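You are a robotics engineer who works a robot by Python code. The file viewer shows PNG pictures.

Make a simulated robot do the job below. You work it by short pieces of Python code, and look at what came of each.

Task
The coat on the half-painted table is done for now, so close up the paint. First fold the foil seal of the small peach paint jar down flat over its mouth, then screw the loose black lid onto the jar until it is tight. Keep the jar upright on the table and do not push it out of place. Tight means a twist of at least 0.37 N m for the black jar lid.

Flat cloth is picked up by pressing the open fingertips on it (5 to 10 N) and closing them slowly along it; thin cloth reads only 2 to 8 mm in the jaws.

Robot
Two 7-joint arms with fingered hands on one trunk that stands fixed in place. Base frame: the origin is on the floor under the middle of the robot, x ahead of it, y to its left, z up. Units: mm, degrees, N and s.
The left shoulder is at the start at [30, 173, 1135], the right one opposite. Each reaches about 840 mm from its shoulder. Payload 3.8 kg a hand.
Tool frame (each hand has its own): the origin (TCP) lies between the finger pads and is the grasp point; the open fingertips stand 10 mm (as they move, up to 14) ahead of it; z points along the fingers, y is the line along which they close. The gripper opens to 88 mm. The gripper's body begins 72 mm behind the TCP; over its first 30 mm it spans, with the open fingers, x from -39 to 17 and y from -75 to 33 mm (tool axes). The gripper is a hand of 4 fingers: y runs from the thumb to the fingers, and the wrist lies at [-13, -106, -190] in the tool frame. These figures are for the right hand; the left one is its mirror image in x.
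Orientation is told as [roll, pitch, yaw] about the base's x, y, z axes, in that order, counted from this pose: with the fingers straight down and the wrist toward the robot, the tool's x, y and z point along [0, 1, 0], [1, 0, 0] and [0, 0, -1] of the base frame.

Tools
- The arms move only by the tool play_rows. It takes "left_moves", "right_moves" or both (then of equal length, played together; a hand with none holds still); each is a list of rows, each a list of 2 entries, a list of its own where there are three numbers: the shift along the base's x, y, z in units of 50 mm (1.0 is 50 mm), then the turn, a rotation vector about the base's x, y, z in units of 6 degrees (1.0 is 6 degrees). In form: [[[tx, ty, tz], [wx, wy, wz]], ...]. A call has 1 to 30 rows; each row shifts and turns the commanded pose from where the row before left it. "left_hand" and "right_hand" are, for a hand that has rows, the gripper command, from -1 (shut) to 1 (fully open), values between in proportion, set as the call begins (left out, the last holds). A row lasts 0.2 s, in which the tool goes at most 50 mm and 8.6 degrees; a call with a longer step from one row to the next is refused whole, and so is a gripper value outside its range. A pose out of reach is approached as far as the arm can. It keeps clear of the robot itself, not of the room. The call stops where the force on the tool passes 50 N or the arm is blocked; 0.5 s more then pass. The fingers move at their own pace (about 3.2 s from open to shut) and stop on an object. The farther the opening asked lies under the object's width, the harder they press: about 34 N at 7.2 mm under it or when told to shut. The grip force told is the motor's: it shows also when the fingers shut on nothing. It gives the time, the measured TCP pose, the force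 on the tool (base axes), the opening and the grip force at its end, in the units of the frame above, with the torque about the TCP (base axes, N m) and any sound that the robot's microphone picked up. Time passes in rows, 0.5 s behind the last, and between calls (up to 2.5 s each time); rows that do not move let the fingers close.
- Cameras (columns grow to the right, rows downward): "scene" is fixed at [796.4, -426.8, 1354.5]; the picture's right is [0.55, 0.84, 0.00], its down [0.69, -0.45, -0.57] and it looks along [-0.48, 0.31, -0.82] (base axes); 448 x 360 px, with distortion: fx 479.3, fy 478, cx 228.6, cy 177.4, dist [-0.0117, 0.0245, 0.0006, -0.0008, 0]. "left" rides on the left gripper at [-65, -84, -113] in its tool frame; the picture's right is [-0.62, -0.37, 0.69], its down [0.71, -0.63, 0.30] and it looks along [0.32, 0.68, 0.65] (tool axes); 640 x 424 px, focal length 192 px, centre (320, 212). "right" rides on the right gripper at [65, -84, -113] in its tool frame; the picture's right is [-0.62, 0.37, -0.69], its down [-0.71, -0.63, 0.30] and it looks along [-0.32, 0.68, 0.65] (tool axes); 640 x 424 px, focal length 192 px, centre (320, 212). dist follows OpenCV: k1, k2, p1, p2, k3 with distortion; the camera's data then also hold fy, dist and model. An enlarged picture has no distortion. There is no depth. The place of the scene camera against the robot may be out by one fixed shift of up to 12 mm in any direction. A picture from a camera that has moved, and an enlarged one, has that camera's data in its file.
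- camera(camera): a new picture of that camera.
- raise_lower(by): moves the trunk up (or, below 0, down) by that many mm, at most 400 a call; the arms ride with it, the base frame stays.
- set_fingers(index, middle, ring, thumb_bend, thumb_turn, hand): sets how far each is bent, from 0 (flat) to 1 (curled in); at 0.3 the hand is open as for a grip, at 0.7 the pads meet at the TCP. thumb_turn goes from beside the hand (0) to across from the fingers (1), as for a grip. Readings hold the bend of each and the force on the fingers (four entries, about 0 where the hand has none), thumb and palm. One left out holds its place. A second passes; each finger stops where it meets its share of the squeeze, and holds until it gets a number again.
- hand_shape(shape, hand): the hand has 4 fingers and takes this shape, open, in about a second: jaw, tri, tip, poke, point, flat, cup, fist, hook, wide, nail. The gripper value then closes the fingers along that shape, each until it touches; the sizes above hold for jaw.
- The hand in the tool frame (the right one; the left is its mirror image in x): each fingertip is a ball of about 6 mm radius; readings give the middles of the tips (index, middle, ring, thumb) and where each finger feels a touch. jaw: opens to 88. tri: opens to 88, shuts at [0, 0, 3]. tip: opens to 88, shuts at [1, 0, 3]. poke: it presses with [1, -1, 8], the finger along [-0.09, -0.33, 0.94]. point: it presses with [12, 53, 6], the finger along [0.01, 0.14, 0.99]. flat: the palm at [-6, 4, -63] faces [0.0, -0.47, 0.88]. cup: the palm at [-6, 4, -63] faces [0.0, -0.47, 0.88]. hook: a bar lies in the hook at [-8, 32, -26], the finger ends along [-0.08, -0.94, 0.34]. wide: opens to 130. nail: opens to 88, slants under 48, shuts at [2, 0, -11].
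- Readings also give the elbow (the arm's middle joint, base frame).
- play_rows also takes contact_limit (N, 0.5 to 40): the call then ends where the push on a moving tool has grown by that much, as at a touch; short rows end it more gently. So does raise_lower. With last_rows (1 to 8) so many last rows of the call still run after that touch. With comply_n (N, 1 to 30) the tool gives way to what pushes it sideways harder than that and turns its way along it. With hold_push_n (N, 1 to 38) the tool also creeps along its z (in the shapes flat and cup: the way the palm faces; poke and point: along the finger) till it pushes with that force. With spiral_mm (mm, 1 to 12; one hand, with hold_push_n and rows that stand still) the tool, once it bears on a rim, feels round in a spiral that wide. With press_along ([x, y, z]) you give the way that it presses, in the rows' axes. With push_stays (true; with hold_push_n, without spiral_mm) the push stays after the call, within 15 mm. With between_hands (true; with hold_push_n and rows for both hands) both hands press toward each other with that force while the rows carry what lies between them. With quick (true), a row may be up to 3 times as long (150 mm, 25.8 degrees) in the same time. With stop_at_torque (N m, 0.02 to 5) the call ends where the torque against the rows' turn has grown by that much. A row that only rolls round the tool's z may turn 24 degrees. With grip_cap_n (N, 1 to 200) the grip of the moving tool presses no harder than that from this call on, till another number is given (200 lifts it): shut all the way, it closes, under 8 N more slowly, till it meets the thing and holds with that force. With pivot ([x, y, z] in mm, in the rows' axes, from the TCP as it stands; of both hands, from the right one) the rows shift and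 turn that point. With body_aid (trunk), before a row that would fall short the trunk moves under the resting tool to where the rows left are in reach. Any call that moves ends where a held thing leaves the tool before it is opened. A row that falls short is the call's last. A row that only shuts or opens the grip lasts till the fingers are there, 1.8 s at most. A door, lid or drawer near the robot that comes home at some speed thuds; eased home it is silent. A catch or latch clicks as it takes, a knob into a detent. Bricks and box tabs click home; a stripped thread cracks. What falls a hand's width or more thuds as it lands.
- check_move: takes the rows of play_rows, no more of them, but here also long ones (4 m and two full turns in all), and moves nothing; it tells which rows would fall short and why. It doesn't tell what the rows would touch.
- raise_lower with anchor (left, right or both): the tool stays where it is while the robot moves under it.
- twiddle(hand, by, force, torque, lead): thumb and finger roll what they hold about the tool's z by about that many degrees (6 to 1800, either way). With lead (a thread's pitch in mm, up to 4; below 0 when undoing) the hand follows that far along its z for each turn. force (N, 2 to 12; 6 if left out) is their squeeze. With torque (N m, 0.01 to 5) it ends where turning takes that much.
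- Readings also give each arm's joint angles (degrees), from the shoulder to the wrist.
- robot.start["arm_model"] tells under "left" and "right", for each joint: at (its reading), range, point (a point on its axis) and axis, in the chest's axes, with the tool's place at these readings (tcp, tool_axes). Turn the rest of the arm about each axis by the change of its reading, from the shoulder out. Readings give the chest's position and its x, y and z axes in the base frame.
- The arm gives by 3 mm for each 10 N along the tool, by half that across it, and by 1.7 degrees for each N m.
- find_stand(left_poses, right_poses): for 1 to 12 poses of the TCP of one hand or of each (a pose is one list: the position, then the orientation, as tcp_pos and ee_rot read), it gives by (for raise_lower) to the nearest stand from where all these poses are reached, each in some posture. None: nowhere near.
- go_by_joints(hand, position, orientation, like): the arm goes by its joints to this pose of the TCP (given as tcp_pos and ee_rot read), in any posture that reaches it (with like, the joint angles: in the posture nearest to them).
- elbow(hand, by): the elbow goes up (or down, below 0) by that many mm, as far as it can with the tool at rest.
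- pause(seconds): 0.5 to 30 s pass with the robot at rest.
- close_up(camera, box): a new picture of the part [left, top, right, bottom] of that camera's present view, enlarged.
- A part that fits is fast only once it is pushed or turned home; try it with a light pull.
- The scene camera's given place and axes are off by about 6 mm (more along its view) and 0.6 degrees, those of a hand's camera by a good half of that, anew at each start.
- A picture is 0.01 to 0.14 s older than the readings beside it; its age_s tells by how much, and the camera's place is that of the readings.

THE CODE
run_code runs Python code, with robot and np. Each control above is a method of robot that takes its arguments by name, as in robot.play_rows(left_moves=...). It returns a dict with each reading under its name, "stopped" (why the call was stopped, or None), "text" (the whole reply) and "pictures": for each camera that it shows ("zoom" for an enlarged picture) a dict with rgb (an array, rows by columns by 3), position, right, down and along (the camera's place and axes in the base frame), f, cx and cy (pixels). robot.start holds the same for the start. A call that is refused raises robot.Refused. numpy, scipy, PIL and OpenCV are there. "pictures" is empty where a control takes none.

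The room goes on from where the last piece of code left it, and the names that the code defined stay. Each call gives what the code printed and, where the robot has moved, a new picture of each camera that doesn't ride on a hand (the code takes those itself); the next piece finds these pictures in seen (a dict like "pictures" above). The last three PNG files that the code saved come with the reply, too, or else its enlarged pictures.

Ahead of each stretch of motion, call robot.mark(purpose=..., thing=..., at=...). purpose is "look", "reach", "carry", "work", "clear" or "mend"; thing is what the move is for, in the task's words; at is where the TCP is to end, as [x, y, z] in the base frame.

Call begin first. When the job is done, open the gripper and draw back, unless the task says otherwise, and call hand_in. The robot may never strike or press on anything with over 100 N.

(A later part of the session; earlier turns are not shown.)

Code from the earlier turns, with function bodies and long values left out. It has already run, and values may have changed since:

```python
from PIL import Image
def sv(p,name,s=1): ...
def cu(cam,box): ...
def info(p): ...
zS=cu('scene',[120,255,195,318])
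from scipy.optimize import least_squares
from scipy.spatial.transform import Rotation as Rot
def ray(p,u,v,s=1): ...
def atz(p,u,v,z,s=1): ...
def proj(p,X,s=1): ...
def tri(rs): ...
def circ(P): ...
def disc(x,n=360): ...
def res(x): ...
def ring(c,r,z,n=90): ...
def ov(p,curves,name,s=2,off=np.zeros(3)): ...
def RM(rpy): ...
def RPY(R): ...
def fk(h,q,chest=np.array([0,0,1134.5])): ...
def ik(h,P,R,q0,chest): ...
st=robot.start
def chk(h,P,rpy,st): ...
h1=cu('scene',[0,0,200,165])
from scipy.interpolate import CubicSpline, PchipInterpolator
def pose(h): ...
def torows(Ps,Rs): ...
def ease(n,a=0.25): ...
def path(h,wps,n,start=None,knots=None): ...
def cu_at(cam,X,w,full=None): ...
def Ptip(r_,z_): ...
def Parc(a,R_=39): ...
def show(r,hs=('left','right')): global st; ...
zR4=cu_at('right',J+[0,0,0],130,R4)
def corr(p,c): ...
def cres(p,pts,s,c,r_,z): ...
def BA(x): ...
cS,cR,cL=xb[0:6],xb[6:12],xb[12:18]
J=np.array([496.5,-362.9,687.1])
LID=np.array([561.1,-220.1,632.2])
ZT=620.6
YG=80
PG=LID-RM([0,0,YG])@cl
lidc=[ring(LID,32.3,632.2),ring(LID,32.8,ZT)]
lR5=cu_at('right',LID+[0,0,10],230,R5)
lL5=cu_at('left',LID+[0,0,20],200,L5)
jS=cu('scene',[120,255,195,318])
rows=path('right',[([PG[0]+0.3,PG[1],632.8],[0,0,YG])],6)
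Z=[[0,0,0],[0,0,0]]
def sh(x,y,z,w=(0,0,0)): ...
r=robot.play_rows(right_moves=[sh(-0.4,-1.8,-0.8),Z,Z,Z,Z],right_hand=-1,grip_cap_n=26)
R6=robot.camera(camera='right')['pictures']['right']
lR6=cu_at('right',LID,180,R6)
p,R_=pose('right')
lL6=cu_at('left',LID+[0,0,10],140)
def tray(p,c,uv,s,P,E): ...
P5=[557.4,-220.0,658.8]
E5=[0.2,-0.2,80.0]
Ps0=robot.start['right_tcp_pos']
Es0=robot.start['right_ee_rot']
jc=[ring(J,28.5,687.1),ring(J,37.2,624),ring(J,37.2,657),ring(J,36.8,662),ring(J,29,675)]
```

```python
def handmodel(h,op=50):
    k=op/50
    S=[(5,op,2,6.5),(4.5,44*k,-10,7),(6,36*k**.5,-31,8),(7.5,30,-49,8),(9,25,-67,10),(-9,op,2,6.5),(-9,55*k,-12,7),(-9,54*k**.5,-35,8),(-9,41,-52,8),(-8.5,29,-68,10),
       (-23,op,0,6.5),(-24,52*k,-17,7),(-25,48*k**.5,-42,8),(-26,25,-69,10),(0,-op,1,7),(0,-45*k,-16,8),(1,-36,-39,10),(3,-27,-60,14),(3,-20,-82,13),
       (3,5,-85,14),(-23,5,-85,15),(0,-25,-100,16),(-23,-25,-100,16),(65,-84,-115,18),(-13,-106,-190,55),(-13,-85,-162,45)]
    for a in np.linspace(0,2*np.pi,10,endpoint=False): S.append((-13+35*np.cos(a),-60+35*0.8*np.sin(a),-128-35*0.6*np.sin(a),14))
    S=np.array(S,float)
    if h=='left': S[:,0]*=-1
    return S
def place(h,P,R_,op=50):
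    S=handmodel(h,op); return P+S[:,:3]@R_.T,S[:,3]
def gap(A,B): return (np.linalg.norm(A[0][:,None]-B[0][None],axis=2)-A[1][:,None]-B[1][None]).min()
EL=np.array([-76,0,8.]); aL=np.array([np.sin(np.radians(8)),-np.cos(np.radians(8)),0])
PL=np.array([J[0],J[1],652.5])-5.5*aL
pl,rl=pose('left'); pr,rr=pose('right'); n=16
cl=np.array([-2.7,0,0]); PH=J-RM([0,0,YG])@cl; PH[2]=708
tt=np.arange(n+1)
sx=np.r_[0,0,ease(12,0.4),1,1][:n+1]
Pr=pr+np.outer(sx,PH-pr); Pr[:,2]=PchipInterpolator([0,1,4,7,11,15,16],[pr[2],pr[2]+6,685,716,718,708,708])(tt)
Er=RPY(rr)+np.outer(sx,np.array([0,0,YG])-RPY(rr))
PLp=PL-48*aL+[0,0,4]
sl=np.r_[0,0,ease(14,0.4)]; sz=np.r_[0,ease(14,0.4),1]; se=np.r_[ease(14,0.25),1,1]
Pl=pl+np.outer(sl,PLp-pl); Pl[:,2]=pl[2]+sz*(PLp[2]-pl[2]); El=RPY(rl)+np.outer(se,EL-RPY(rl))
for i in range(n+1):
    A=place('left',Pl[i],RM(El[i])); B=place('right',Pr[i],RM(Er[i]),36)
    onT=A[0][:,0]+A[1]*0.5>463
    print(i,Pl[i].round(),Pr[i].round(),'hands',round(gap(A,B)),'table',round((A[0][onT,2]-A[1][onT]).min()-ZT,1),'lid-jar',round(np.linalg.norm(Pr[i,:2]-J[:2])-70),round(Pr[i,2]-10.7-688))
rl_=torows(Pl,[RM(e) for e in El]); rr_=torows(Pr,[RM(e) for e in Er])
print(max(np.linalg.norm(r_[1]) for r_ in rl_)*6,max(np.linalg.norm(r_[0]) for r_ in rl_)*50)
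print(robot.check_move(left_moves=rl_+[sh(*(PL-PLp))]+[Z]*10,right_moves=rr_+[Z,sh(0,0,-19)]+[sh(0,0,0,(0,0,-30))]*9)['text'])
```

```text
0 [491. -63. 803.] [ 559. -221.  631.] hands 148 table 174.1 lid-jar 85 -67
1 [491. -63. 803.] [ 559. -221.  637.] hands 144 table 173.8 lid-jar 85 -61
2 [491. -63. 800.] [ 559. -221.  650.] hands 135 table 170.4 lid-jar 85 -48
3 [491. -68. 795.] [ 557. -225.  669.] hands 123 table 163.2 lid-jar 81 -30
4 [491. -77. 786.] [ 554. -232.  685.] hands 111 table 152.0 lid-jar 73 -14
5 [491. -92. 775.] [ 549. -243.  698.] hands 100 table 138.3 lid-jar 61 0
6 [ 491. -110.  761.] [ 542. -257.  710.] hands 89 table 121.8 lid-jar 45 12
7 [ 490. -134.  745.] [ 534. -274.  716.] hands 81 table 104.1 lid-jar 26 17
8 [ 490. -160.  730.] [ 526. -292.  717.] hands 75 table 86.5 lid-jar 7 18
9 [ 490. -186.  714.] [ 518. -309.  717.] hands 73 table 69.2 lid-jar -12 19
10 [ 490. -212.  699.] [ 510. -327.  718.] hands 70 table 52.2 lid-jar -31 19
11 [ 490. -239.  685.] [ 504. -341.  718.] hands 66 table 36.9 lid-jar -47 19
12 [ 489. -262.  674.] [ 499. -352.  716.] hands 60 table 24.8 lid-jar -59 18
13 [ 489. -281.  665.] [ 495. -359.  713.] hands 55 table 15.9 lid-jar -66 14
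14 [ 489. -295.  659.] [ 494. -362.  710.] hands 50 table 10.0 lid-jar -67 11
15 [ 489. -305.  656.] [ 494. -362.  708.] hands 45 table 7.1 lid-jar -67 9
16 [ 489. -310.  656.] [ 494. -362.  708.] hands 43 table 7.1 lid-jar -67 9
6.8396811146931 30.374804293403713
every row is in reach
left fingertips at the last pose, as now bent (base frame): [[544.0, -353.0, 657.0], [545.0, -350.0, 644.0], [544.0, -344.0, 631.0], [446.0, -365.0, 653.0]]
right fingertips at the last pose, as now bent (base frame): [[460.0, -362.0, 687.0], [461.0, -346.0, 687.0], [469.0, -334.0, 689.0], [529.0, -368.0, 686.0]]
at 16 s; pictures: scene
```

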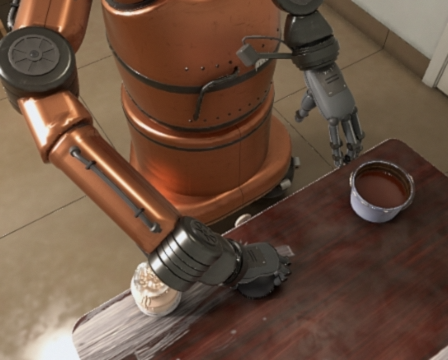

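```python
robot.mark(purpose='carry',thing='black jar lid',at=PH.tolist())
r=robot.play_rows(left_moves=rl_,right_moves=rr_); show(r)
R7=robot.camera(camera='right')['pictures']['right']; L7=robot.camera(camera='left')['pictures']['left']
def lidrings(cl=np.array([-2.7,0,0]),top=-0.9):
    p,R_=pose('right'); return [p+ring(cl,32.3,top)@R_.T,p+ring(cl,32.8,top+11.6)@R_.T]
jc=[ring(J,28.5,687.1),ring(J,37.2,624),ring(J,37.2,657)]
a7=cu_at('right',J+[0,0,5],210,R7); ov(corr(a7,cR),jc+lidrings(),'a.png')
b7=cu_at('left',J+[0,0,-10],260,L7); ov(corr(b7,cL),jc+lidrings(),'b.png')
c7=cu('scene',[90,210,250,340]); ov(corr(c7,cS),jc+lidrings(),'c.png',2.5)
```

```text
time: 19.7
left_tcp_pos: [488.8, -308.7, 655.9]
left_ee_rot: [-75.9, 0.0, 8.1]
left_ft_force: [0.1, -0.1, 0.4]
left_wrist_torque: [-0.02, 0.03, -0.01]
left_grip_width: 87.9
left_grasp_force: 0.1
left_shape: jaw
left_bend: [0.3, 0.3, 0.3, 0.3, 0.97]
left_finger forces: [0.0, 0.0, 0.1, 0.1, 0.0, 0.0]
left_fingertips: [[-5.1, 48.4, 2.0], [9.6, 50.7, 2.1], [23.3, 49.6, 0.3], [0.1, -50.4, 1.1]]
left_joint angles: [-2.4, 110.4, 34.6, 71.5, -29.6, -48.5, 31.8]
left_elbow: [321.9, 94.8, 874.3]
right_tcp_pos: [494.7, -361.1, 708.1]
right_ee_rot: [0.2, -0.2, 80.0]
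right_ft_force: [-0.2, -0.2, 0.9]
right_wrist_torque: [-0.03, 0.02, 0.01]
right_grip_width: 57.0
right_grasp_force: 26.1
right_shape: jaw
right_bend: [0.45, 0.44, 0.49, 0.46, 0.99]
right_finger forces: [13.6, 8.2, 3.3, 0.1, 24.4, 0.1]
right_fingertips: [[6.1, 34.5, 1.7], [-8.4, 34.7, 2.8], [-23.2, 30.8, -0.3], [-0.1, -35.7, 3.2]]
right_touch: [[4.6, 30.3, 2.9], [-9.4, 31.6, 1.9], [-21.0, 26.9, 0.0], [0.0, -31.7, 3.5]]
right_joint angles: [63.5, 74.1, 65.5, 67.9, -47.3, 70.1, -88.9]
right_elbow: [200.2, -448.6, 976.8]
left joints allow a turn about the tool's z of: [40.0, -70.0]
right joints allow a turn about the tool's z of: [60.0, -90.0]
trunk travel left (down, up): [-2.0, 588.0]
chest position: [1.0, 0.4, 996.3]
at 20 s; pictures: scene, a.png, b.png, c.png
```

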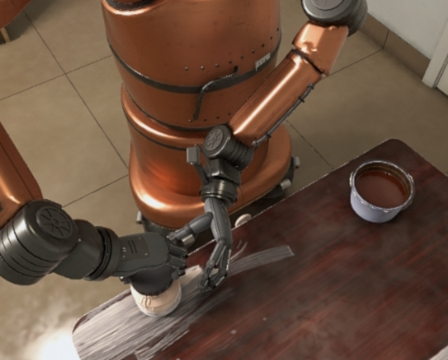

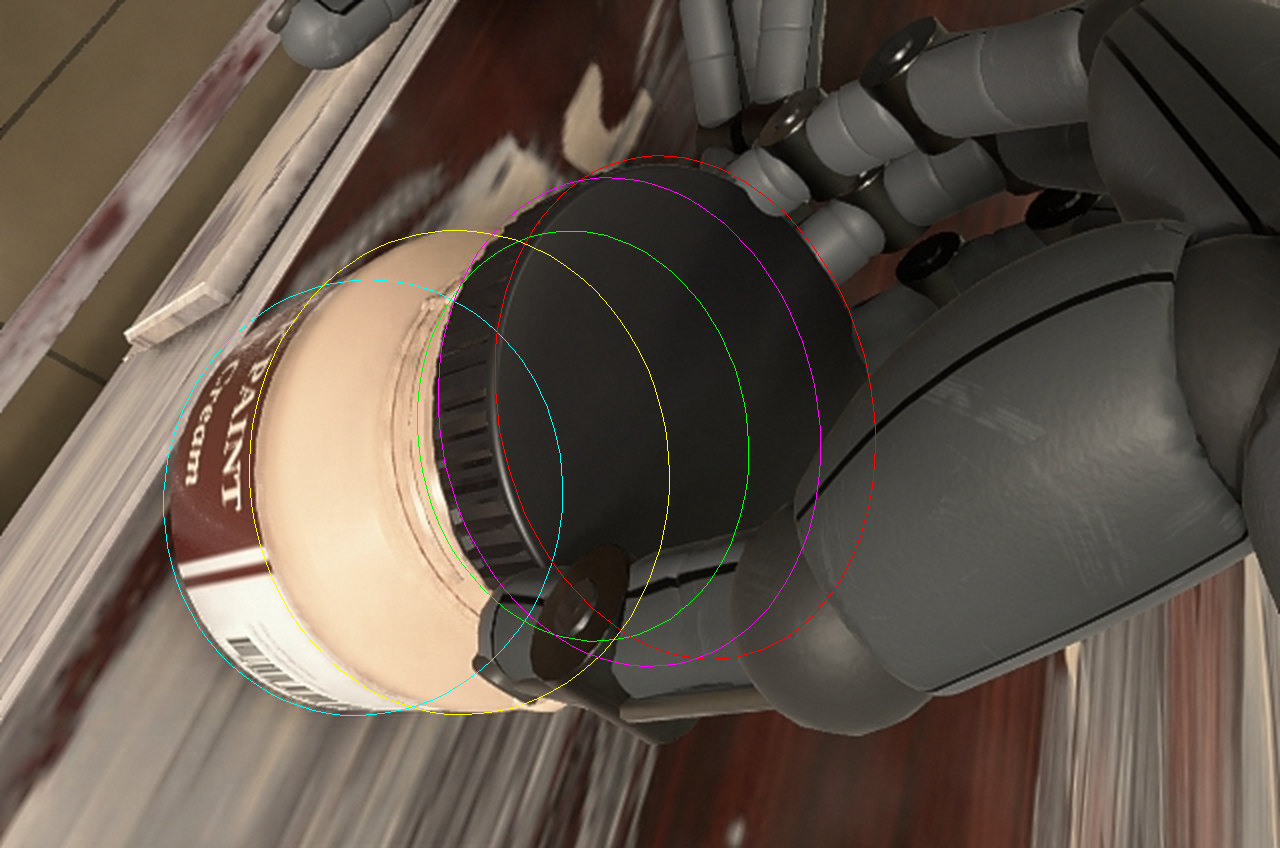

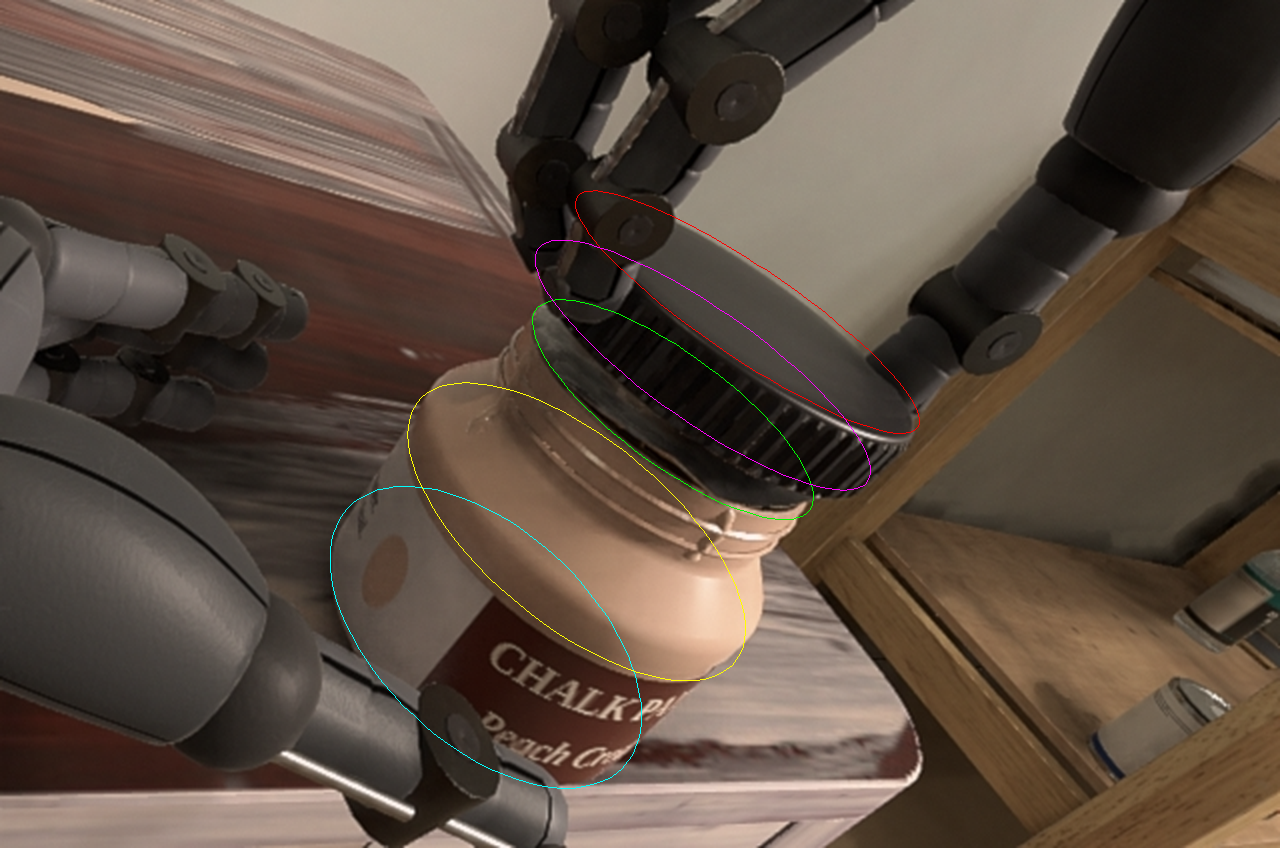

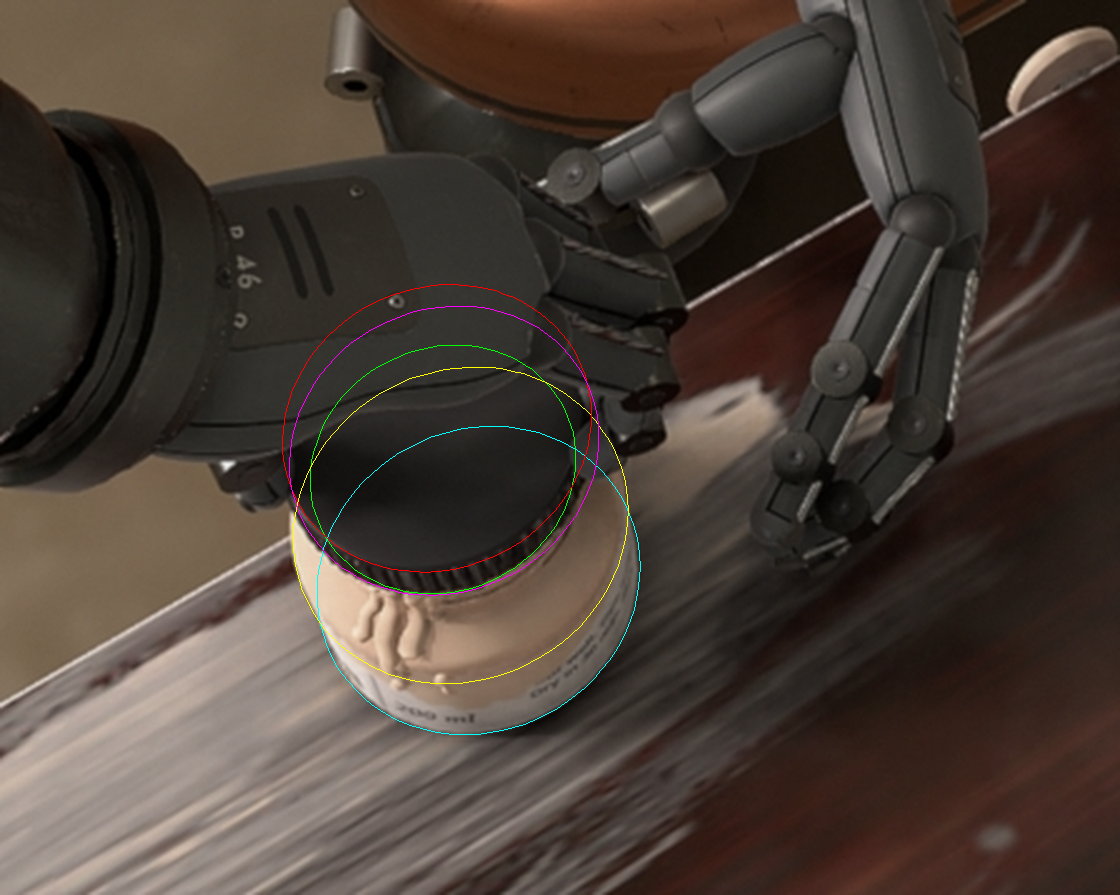

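```python
robot.mark(purpose='reach',thing='small peach paint jar',at=PL.tolist())
rows=path('left',[(PL+[0.3,0,0],EL)],7)
r=robot.play_rows(left_moves=rows); show(r,['left'])
p,R_=pose('left'); 
for t_ in st['left_fingertips']:
    X=p+R_@np.array(t_); print(X.round(1),'gap',round(np.linalg.norm(X[:2]-J[:2])-37.2-6,1))
print('jar in tool',R_.T@(np.r_[J[:2],p[2]]-p))
R8=robot.camera(camera='right')['pictures']['right']; L8=robot.camera(camera='left')['pictures']['left']
b8=cu_at('left',J+[0,0,-10],260,L8); ov(corr(b8,cL),jc+lidrings(),'b.png')
c8=cu('scene',[90,210,250,340]); ov(corr(c8,cS),jc+lidrings(),'c.png',2.5)
```

```text
max step 8.689234245561229 0.024873102806987287
time: 21.5
left_tcp_pos: [495.2, -358.7, 652.3]
left_ee_rot: [-75.8, -0.1, 8.1]
left_ft_force: [-0.4, -0.1, -0.6]
left_wrist_torque: [-0.01, 0.04, 0.04]
left_grip_width: 87.9
left_grasp_force: 0.2
left_shape: jaw
left_bend: [0.3, 0.3, 0.3, 0.3, 0.97]
left_finger forces: [0.1, 0.1, 0.1, 0.0, 0.1, 0.0]
left_fingertips: [[-5.1, 48.4, 2.0], [9.6, 50.7, 2.1], [23.3, 49.6, 0.3], [0.1, -50.4, 1.1]]
left_joint angles: [-15.2, 113.8, 31.6, 56.0, -24.3, -44.6, 39.8]
left_elbow: [297.1, 33.6, 877.2]
left joints allow a turn about the tool's z of: [20.0, -60.0]
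trunk travel left (down, up): [-2.0, 588.0]
chest position: [1.0, 0.4, 995.7]
[ 543.6 -355.   656.8] gap 4.5
[ 545.4 -351.2  642.6] gap 7.0
[ 543.6 -346.3  629.7] gap 6.7
[ 445.5 -366.8  651.8] gap 8.0
jar in tool [-1.06  0.7   4.21]
at 21 s; pictures: scene, b.png, c.png
```

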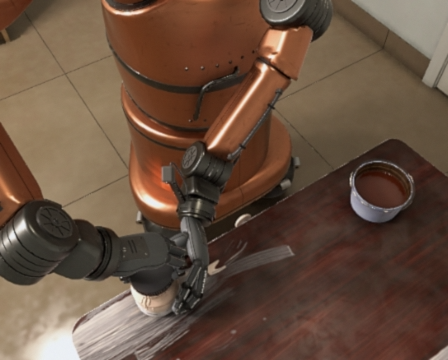

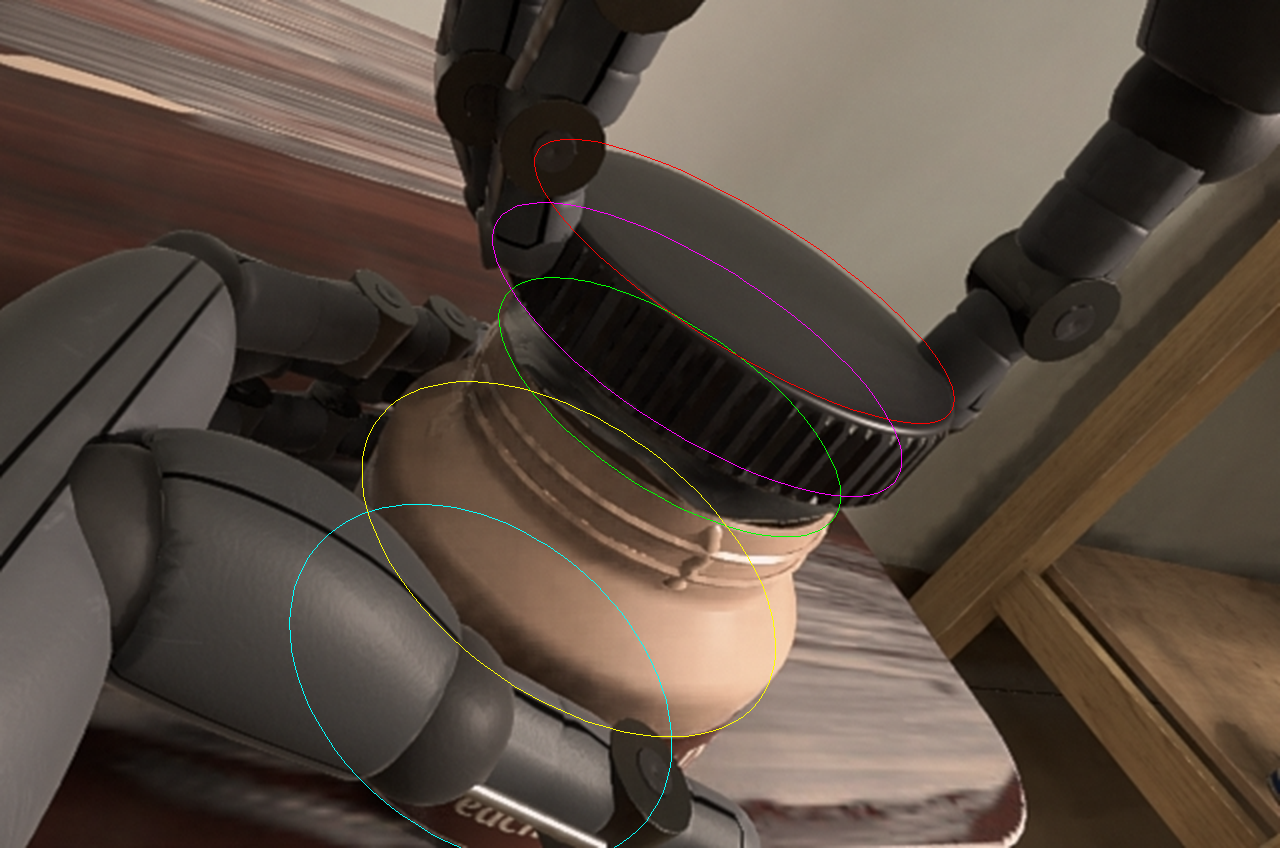

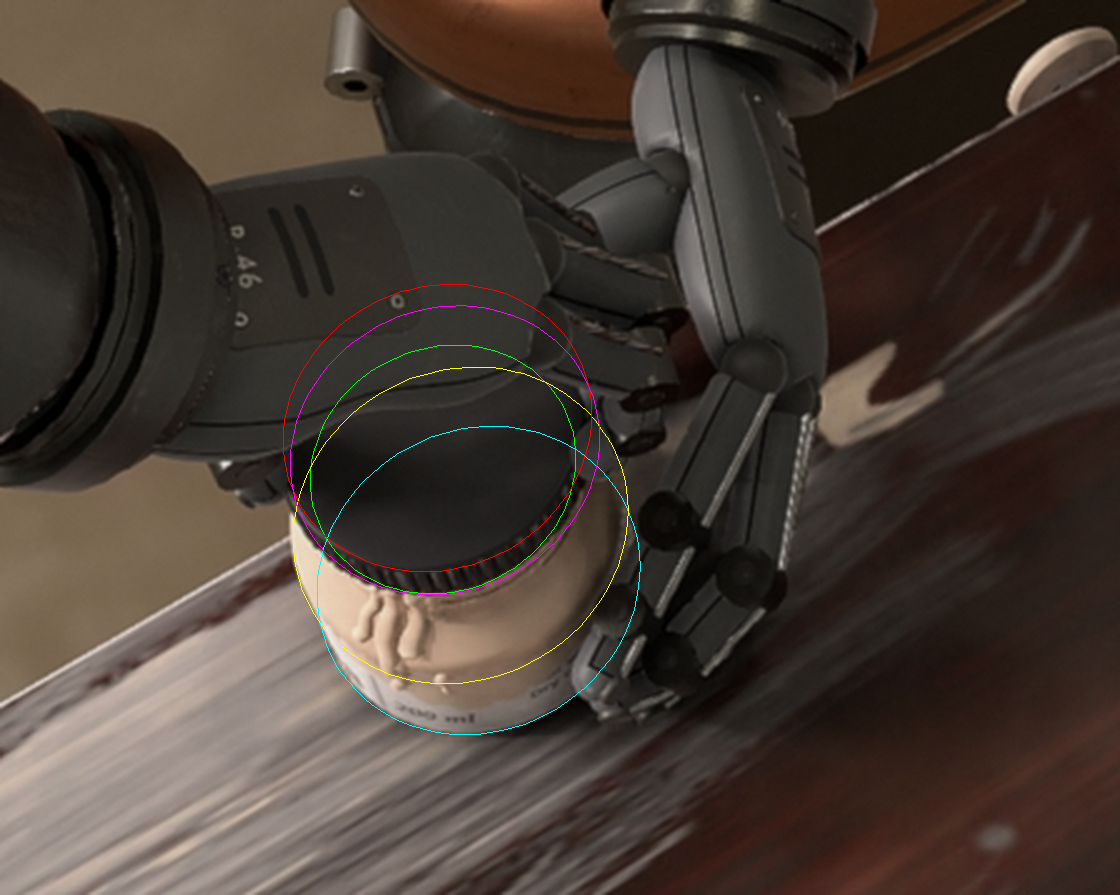

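```python
r=robot.play_rows(left_moves=[sh(0.8,0,0),Z,Z,Z,Z],left_hand=-1,grip_cap_n=26); show(r)
R9=robot.camera(camera='right')['pictures']['right']; L9=robot.camera(camera='left')['pictures']['left']
a9=cu_at('right',J+[0,0,-12],190,R9); ov(corr(a9,cR),jc+lidrings(),'a.png')
b9=cu_at('left',J+[0,0,-5],220,L9); ov(corr(b9,cL),jc+lidrings(),'b.png')
c9=cu('scene',[112,240,212,322]); ov(corr(c9,cS),jc+lidrings(),'c.png',2.5)
```

```text
time: 23.4
left_tcp_pos: [496.9, -357.7, 653.4]
left_ee_rot: [-75.8, -0.2, 8.1]
left_ft_force: [0.2, -1.1, 0.2]
left_mean force: [0.29, -0.39, 0.09]
left_wrist_torque: [0.01, -0.08, -0.05]
left_grip_width: 65.7
left_grasp_force: 26.2
left_shape: jaw
left_bend: [0.4, 0.4, 0.42, 0.44, 0.98]
left_finger forces: [14.7, 7.0, 4.1, 0.0, 25.3, 0.1]
left_fingertips: [[-3.0, 39.0, 3.7], [9.7, 38.9, 3.5], [24.3, 37.3, 0.1], [-1.6, -39.2, 2.8]]
left_touch: [[-4.6, 36.4, 1.2], [9.0, 36.0, 3.0], [23.0, 34.0, 0.9], [-0.8, -35.5, 2.6]]
left_joint angles: [-15.2, 113.7, 31.6, 56.1, -24.4, -44.6, 39.8]
left_elbow: [297.1, 33.6, 877.2]
right_tcp_pos: [494.8, -361.0, 708.3]
right_ee_rot: [0.2, -0.2, 80.0]
right_ft_force: [-0.1, 0.4, -0.6]
right_mean force: [0.11, -0.16, -0.23]
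right_wrist_torque: [0.03, -0.01, -0.01]
right_grip_width: 50.9
right_grasp_force: 25.9
right_shape: jaw
right_bend: [0.45, 0.44, 0.48, 0.5, 1.0]
right_finger forces: [14.1, 8.8, 4.6, 0.0, 25.7, 0.1]
right_fingertips: [[5.3, 33.3, 3.5], [-8.4, 34.7, 2.8], [-23.2, 30.8, -0.3], [-0.4, -36.3, 2.2]]
right_touch: [[3.9, 31.3, 3.1], [-8.5, 32.3, 2.0], [-20.7, 27.3, -0.2], [-1.7, -31.8, 2.4]]
right_joint angles: [63.8, 74.7, 66.9, 68.0, -48.7, 70.7, -88.2]
right_elbow: [193.5, -451.1, 970.2]
left joints allow a turn about the tool's z of: [20.0, -60.0]
trunk travel left (down, up): [-2.0, 588.0]
chest position: [1.0, 0.4, 995.8]
at 23 s; pictures: scene, a.png, b.png, c.png
```

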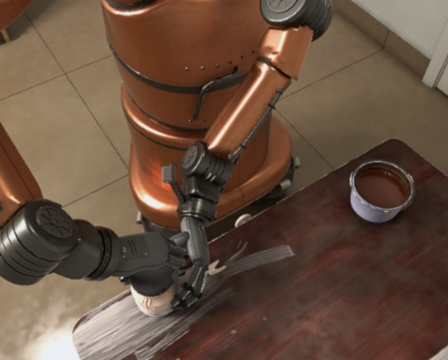

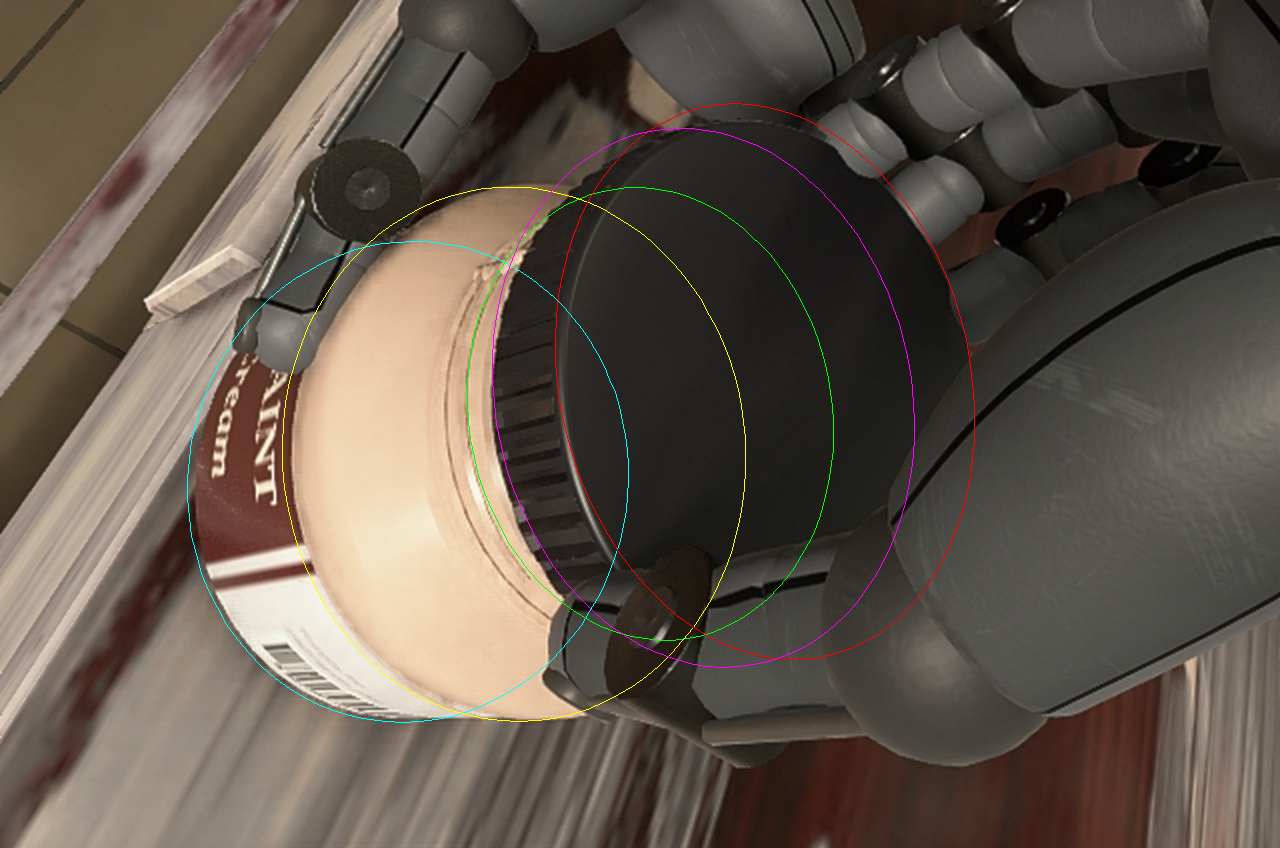

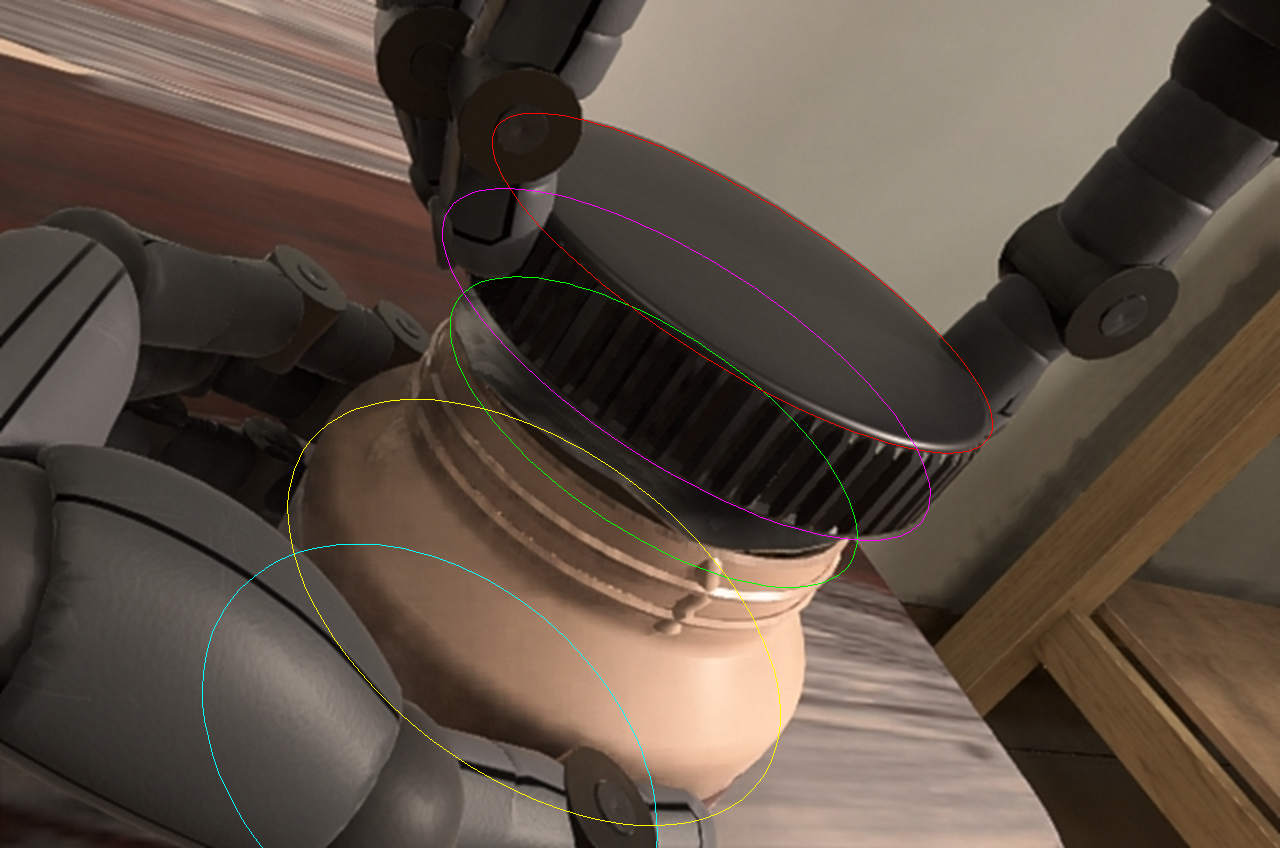

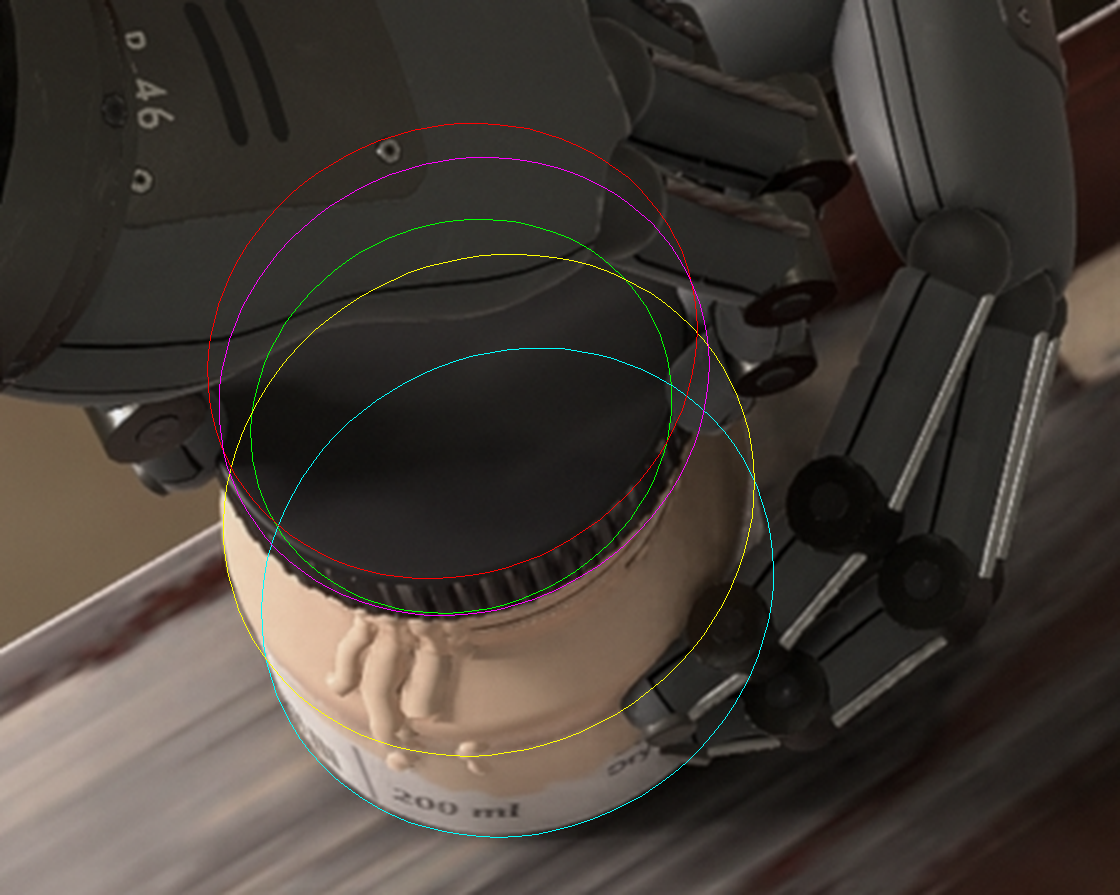

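```python
a10=cu_at('right',J+[0,0,-8],150,R9); sv(a10,'a.png',2)
b10=cu_at('left',J+[0,0,0],165,L9); sv(b10,'b.png',2)
c10=cu('scene',[118,256,194,319]); sv(c10,'c.png',2.5)
for f in 'abc':
    im=np.array(Image.open(f+'.png')).astype(float); Image.fromarray((255*(im/255)**0.7).astype(np.uint8)).save(f+'.png')
```

```text
at 23 s; pictures: a.png, b.png, c.png
```

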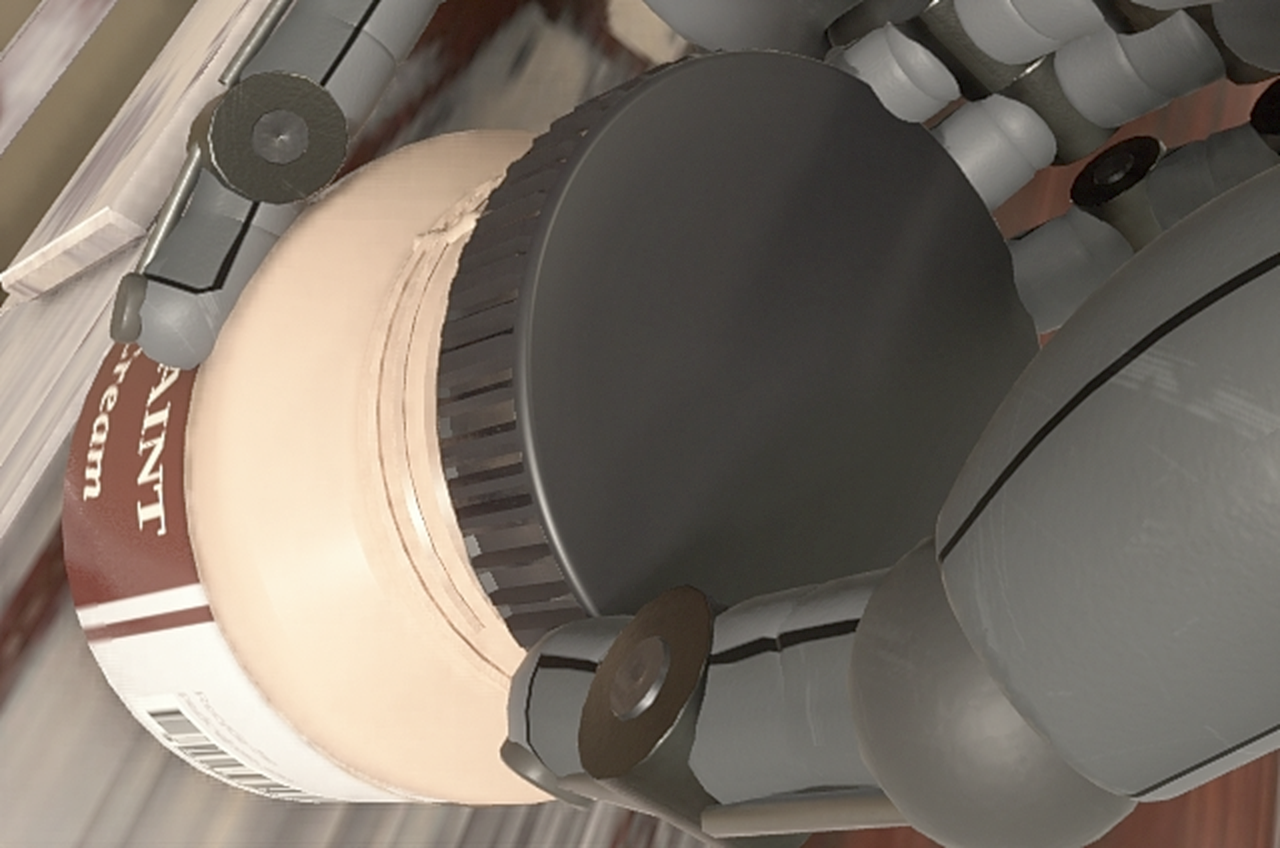

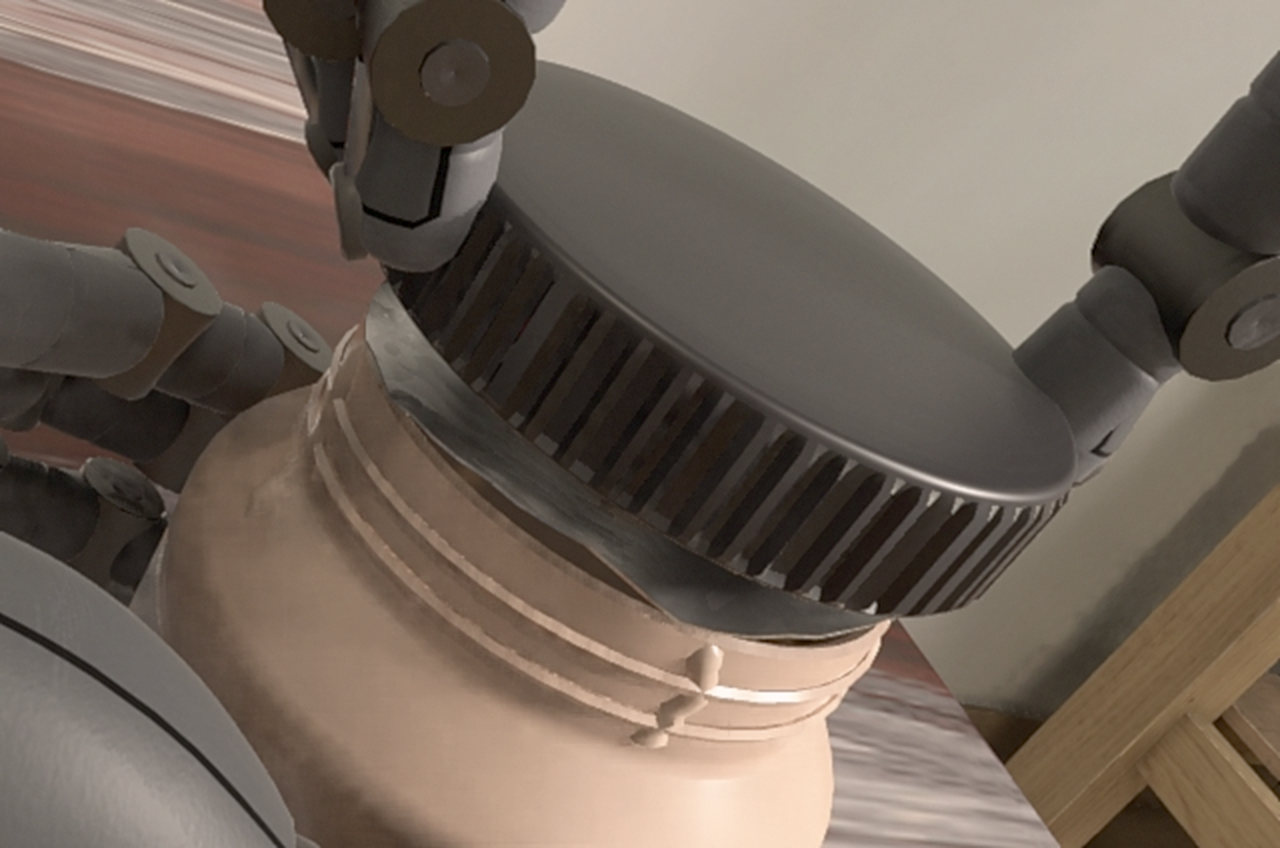

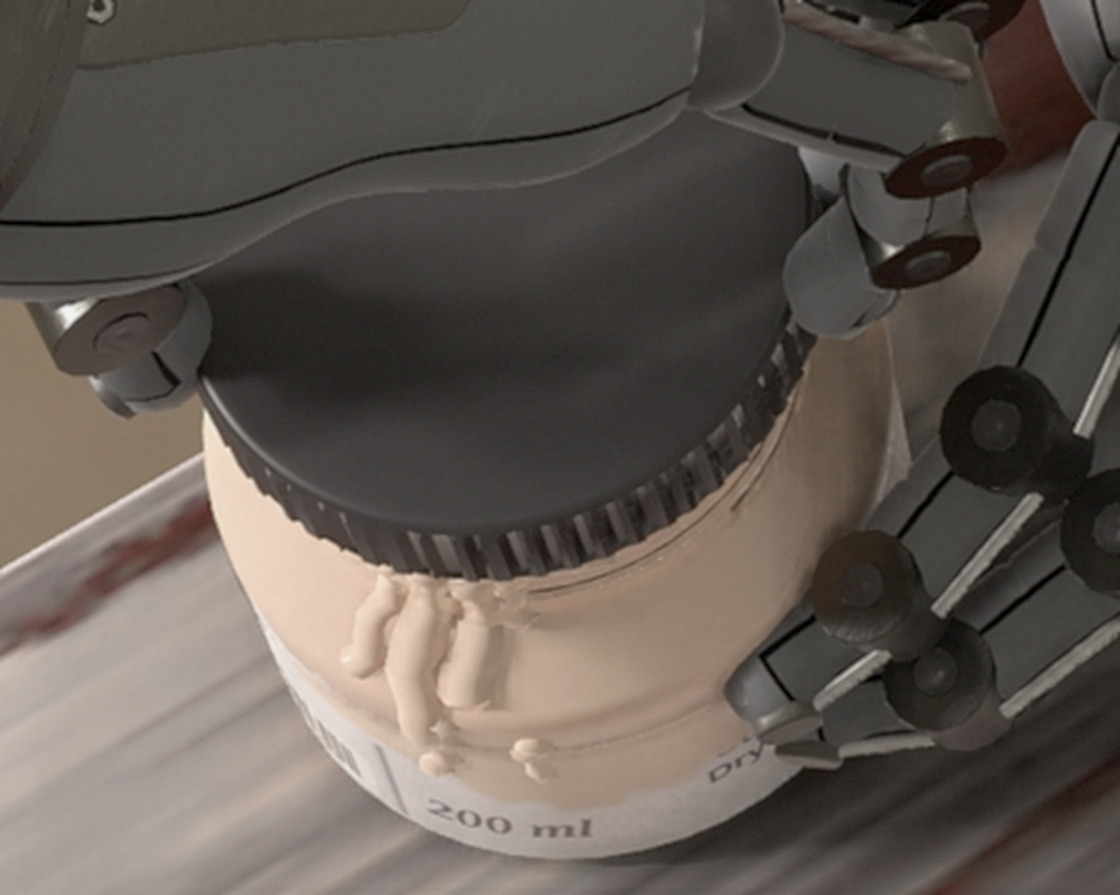

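```python
def oncyl(p,uv,s,c,r_):
    o,d=ray(p,*uv,s); q=o[:2]-c[:2]; a=d[:2]@d[:2]; b=q@d[:2]; t_=(-b-np.sqrt(b*b-a*(q@q-r_*r_)))/a; return o+d*t_
for a,b in (((404,774),(435,763)),((496,765),(530,749)),((410,824),(440,812)),((558,845),(588,830)),((685,795),(716,773))):
    X=oncyl(corr(zS,cS),a,2.5,J,37.5); print(X,atz(corr(c10,cS),*b,X[2],2.5)-X)
D={'R':(a10,cR,2,{'lt':[(750,49),(680,62),(620,110),(565,185),(530,270),(517,370),(524,470),(548,550),(585,612),(820,60),(930,132),(985,205),(1035,335)],
     'lb':[(530,148),(487,205),(452,290),(438,380),(441,460),(462,545),(495,610),(520,645)],
     'lab':[(194,380),(185,450),(187,520),(200,585),(225,645),(265,705),(320,755),(380,787)]}),
   'L':(b10,cL,2,{'lt':[(545,62),(650,97),(780,166),(900,252),(1005,345),(1060,412),(1076,460),(1050,498),(1000,504),(900,478),(800,430),(700,370),(600,297),(520,225)],
     'lb':[(402,308),(450,368),(520,434),(600,495),(700,557),(800,597),(880,617),(940,614),(975,600)],
     'rim':[(365,335),(385,390),(430,448),(500,513),(600,582),(680,622),(760,643),(820,645),(870,633)]}),
   'S':(c10,cS,2.5,{'lt':[(205,385),(250,450),(330,507),(450,535),(560,522),(660,477),(740,400),(785,320),(808,215),(800,155)],
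     'lb':[(240,470),(290,520),(380,566),(480,580),(580,566),(680,518),(760,445),(800,375)]})}
def rdist(p,s,pts,C):
    q=proj(p,C,s); pts=np.array(pts,float); A=q[:-1];B=q[1:]; e=B-A
    t_=np.clip(((pts[:,None]-A)*e).sum(2)/(e*e).sum(1),0,1); dv=pts[:,None]-(A+t_[...,None]*e); d=np.linalg.norm(dv,axis=2); k=d.argmin(1); i=np.arange(len(pts))
    return d[i,k]*np.sign(e[k,0]*dv[i,k,1]-e[k,1]*dv[i,k,0])
def curves(x):
    Rl=Rot.from_rotvec(np.radians([x[3],x[4],0])).as_matrix(); Jc=np.r_[x[5:7],687.1]; Rj=Rot.from_rotvec(np.radians([x[7],x[8],0])).as_matrix()
    return {'lt':x[:3]+ring([0,0],x[9],0,240)@Rl.T,'lb':x[:3]+ring([0,0],x[10],-x[11],240)@Rl.T,'rim':Jc+ring([0,0],x[12],0,240)@Rj.T,'lab':Jc+ring([0,0],x[13],x[14],240)@Rj.T}
def F(x):
    C=curves(x); o=[(x[5:7]-Jn)/0.3,x[7:9]/0.3,(x[9:15]-[32.3,32.8,11.6,28.5,37.2,-30])/[.2,.2,.3,.3,.3,1]]
    for i,k in enumerate('RLS'):
        p,c,s,pts=D[k]; dc=x[15+6*i:21+6*i]; w=0.1 if k=='S' else 1
        o+= [dc[:3]/(1.2*w),dc[3:]/(0.25*w*w)]
        for nm,pp in pts.items(): o.append(rdist(corr(p,c+dc),s,pp,C[nm])/3)
    return np.concatenate(o)
Jn=J[:2]+[0,0]
s=least_squares(F,np.r_[497,-362,709,0,0,Jn,0,0,32.3,32.8,11.6,28.5,37.2,-30,np.zeros(18)]); x=s.x
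print(x[:15],x[15:].reshape(3,6),s.cost); print('lid-jar',x[:2]-x[5:7])
p,R_=pose('right'); pc=corr(a10,cR)['position']; pc2=corr(a10,cR+x[15:21])['position']; print('lid in tool',R_.T@(x[:3]-p),R_.T@(x[:3]-p-(pc2-pc)))
```

```text
[ 520.54 -391.68  652.47] [0.87 0.67 0.  ]
[ 527.82 -383.52  659.8 ] [0.55 1.17 0.  ]
[ 519.01 -392.9   635.24] [0.72 0.65 0.  ]
[ 529.56 -380.59  634.72] [0.41 0.79 0.  ]
[ 533.79 -366.83  639.04] [-0.21  1.23  0.  ]
[ 496.96 -363.1   707.48    1.29   -0.15  496.49 -362.63    0.06    0.34   32.18   32.62   11.9    27.95   37.31  -31.87] [[-2.01 -1.31  0.59 -0.17 -0.14 -0.34]
 [ 0.27  1.33 -0.88 -0.35 -0.12  0.09]
 [-0.02  0.06 -0.02 -0.   -0.   -0.  ]] 30.521589406300603
lid-jar [ 0.47 -0.47]
lid in tool [-2.5 -1.7  0.8] [-4.49 -2.19 -0.57]
at 23 s; pictures: none, as the robot has not moved
```

```python
robot.mark(purpose='carry',thing='black jar lid',at=[494.4,-360.8,693])
rows=[sh(-0.2,0.2,-2,(-0.6,0.2,0)),sh(-0.1,0.1,-3,(-0.5,0.1,0))]+[sh(0,0,-2)]*2+[sh(0,0,-1.25)]*8
r=robot.play_rows(right_moves=rows,contact_limit=4); show(r)
def look(g=0.75):
    global aR,bL,cSn
    aR=cu_at('right',J+[0,0,-8],190); bL=cu_at('left',J+[0,0,-5],200); cSn=cu('scene',[105,240,215,330])
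    for p,f,s in ((aR,'a',1.5),(bL,'b',2),(cSn,'c',2)):
        q=dict(p); q['rgb']=255*(p['rgb']/255.)**g; sv(q,f+'.png',s)
look()
```

```text
time: 26.3
left_tcp_pos: [497.0, -357.5, 653.5]
left_ee_rot: [-75.8, 0.0, 8.1]
left_ft_force: [1.6, 0.0, -0.5]
left_wrist_torque: [0.0, 0.01, -0.07]
left_grip_width: 64.5
left_grasp_force: 26.0
left_shape: jaw
left_bend: [0.4, 0.4, 0.42, 0.45, 0.99]
left_finger forces: [14.9, 7.3, 4.8, 0.2, 25.3, 0.0]
left_fingertips: [[-5.5, 37.9, 2.9], [9.7, 38.9, 3.5], [22.9, 37.3, -0.3], [0.2, -39.3, 2.8]]
left_touch: [[-4.8, 36.6, 0.6], [8.7, 36.4, 2.4], [22.5, 33.5, 1.3], [-0.7, -35.1, 3.3]]
left_joint angles: [-15.1, 113.6, 31.6, 56.1, -24.4, -44.5, 39.9]
left_elbow: [299.5, 33.6, 877.9]
right_tcp_pos: [494.3, -361.8, 694.7]
right_ee_rot: [0.4, 0.9, 80.0]
right_ft_force: [-1.2, -0.3, 1.3]
right_wrist_torque: [0.1, -0.02, 0.09]
right_grip_width: 50.3
right_grasp_force: 26.4
right_shape: jaw
right_bend: [0.45, 0.44, 0.49, 0.51, 0.99]
right_finger forces: [15.0, 8.5, 3.6, 0.0, 25.6, 0.0]
right_fingertips: [[5.3, 33.3, 3.5], [-8.6, 33.8, 2.4], [-23.2, 30.8, -0.3], [1.1, -36.1, 2.7]]
right_touch: [[4.5, 30.4, 2.9], [-8.8, 31.1, 2.3], [-20.6, 26.6, 0.0], [1.1, -31.9, 1.1]]
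right_joint angles: [63.2, 75.6, 65.5, 67.5, -49.6, 69.6, -88.5]
right_elbow: [201.0, -444.4, 965.0]
right joints allow a turn about the tool's z of: [60.0, -90.0]
trunk travel left (down, up): [-2.0, 588.0]
chest position: [0.9, 0.5, 995.7]
stopped in row 12 (right hand): the force on the tool changed by as much as was asked; the commanded pose now lies on the row's line, as far along as the tool got
at 26 s; pictures: scene, a.png, b.png, c.png
```

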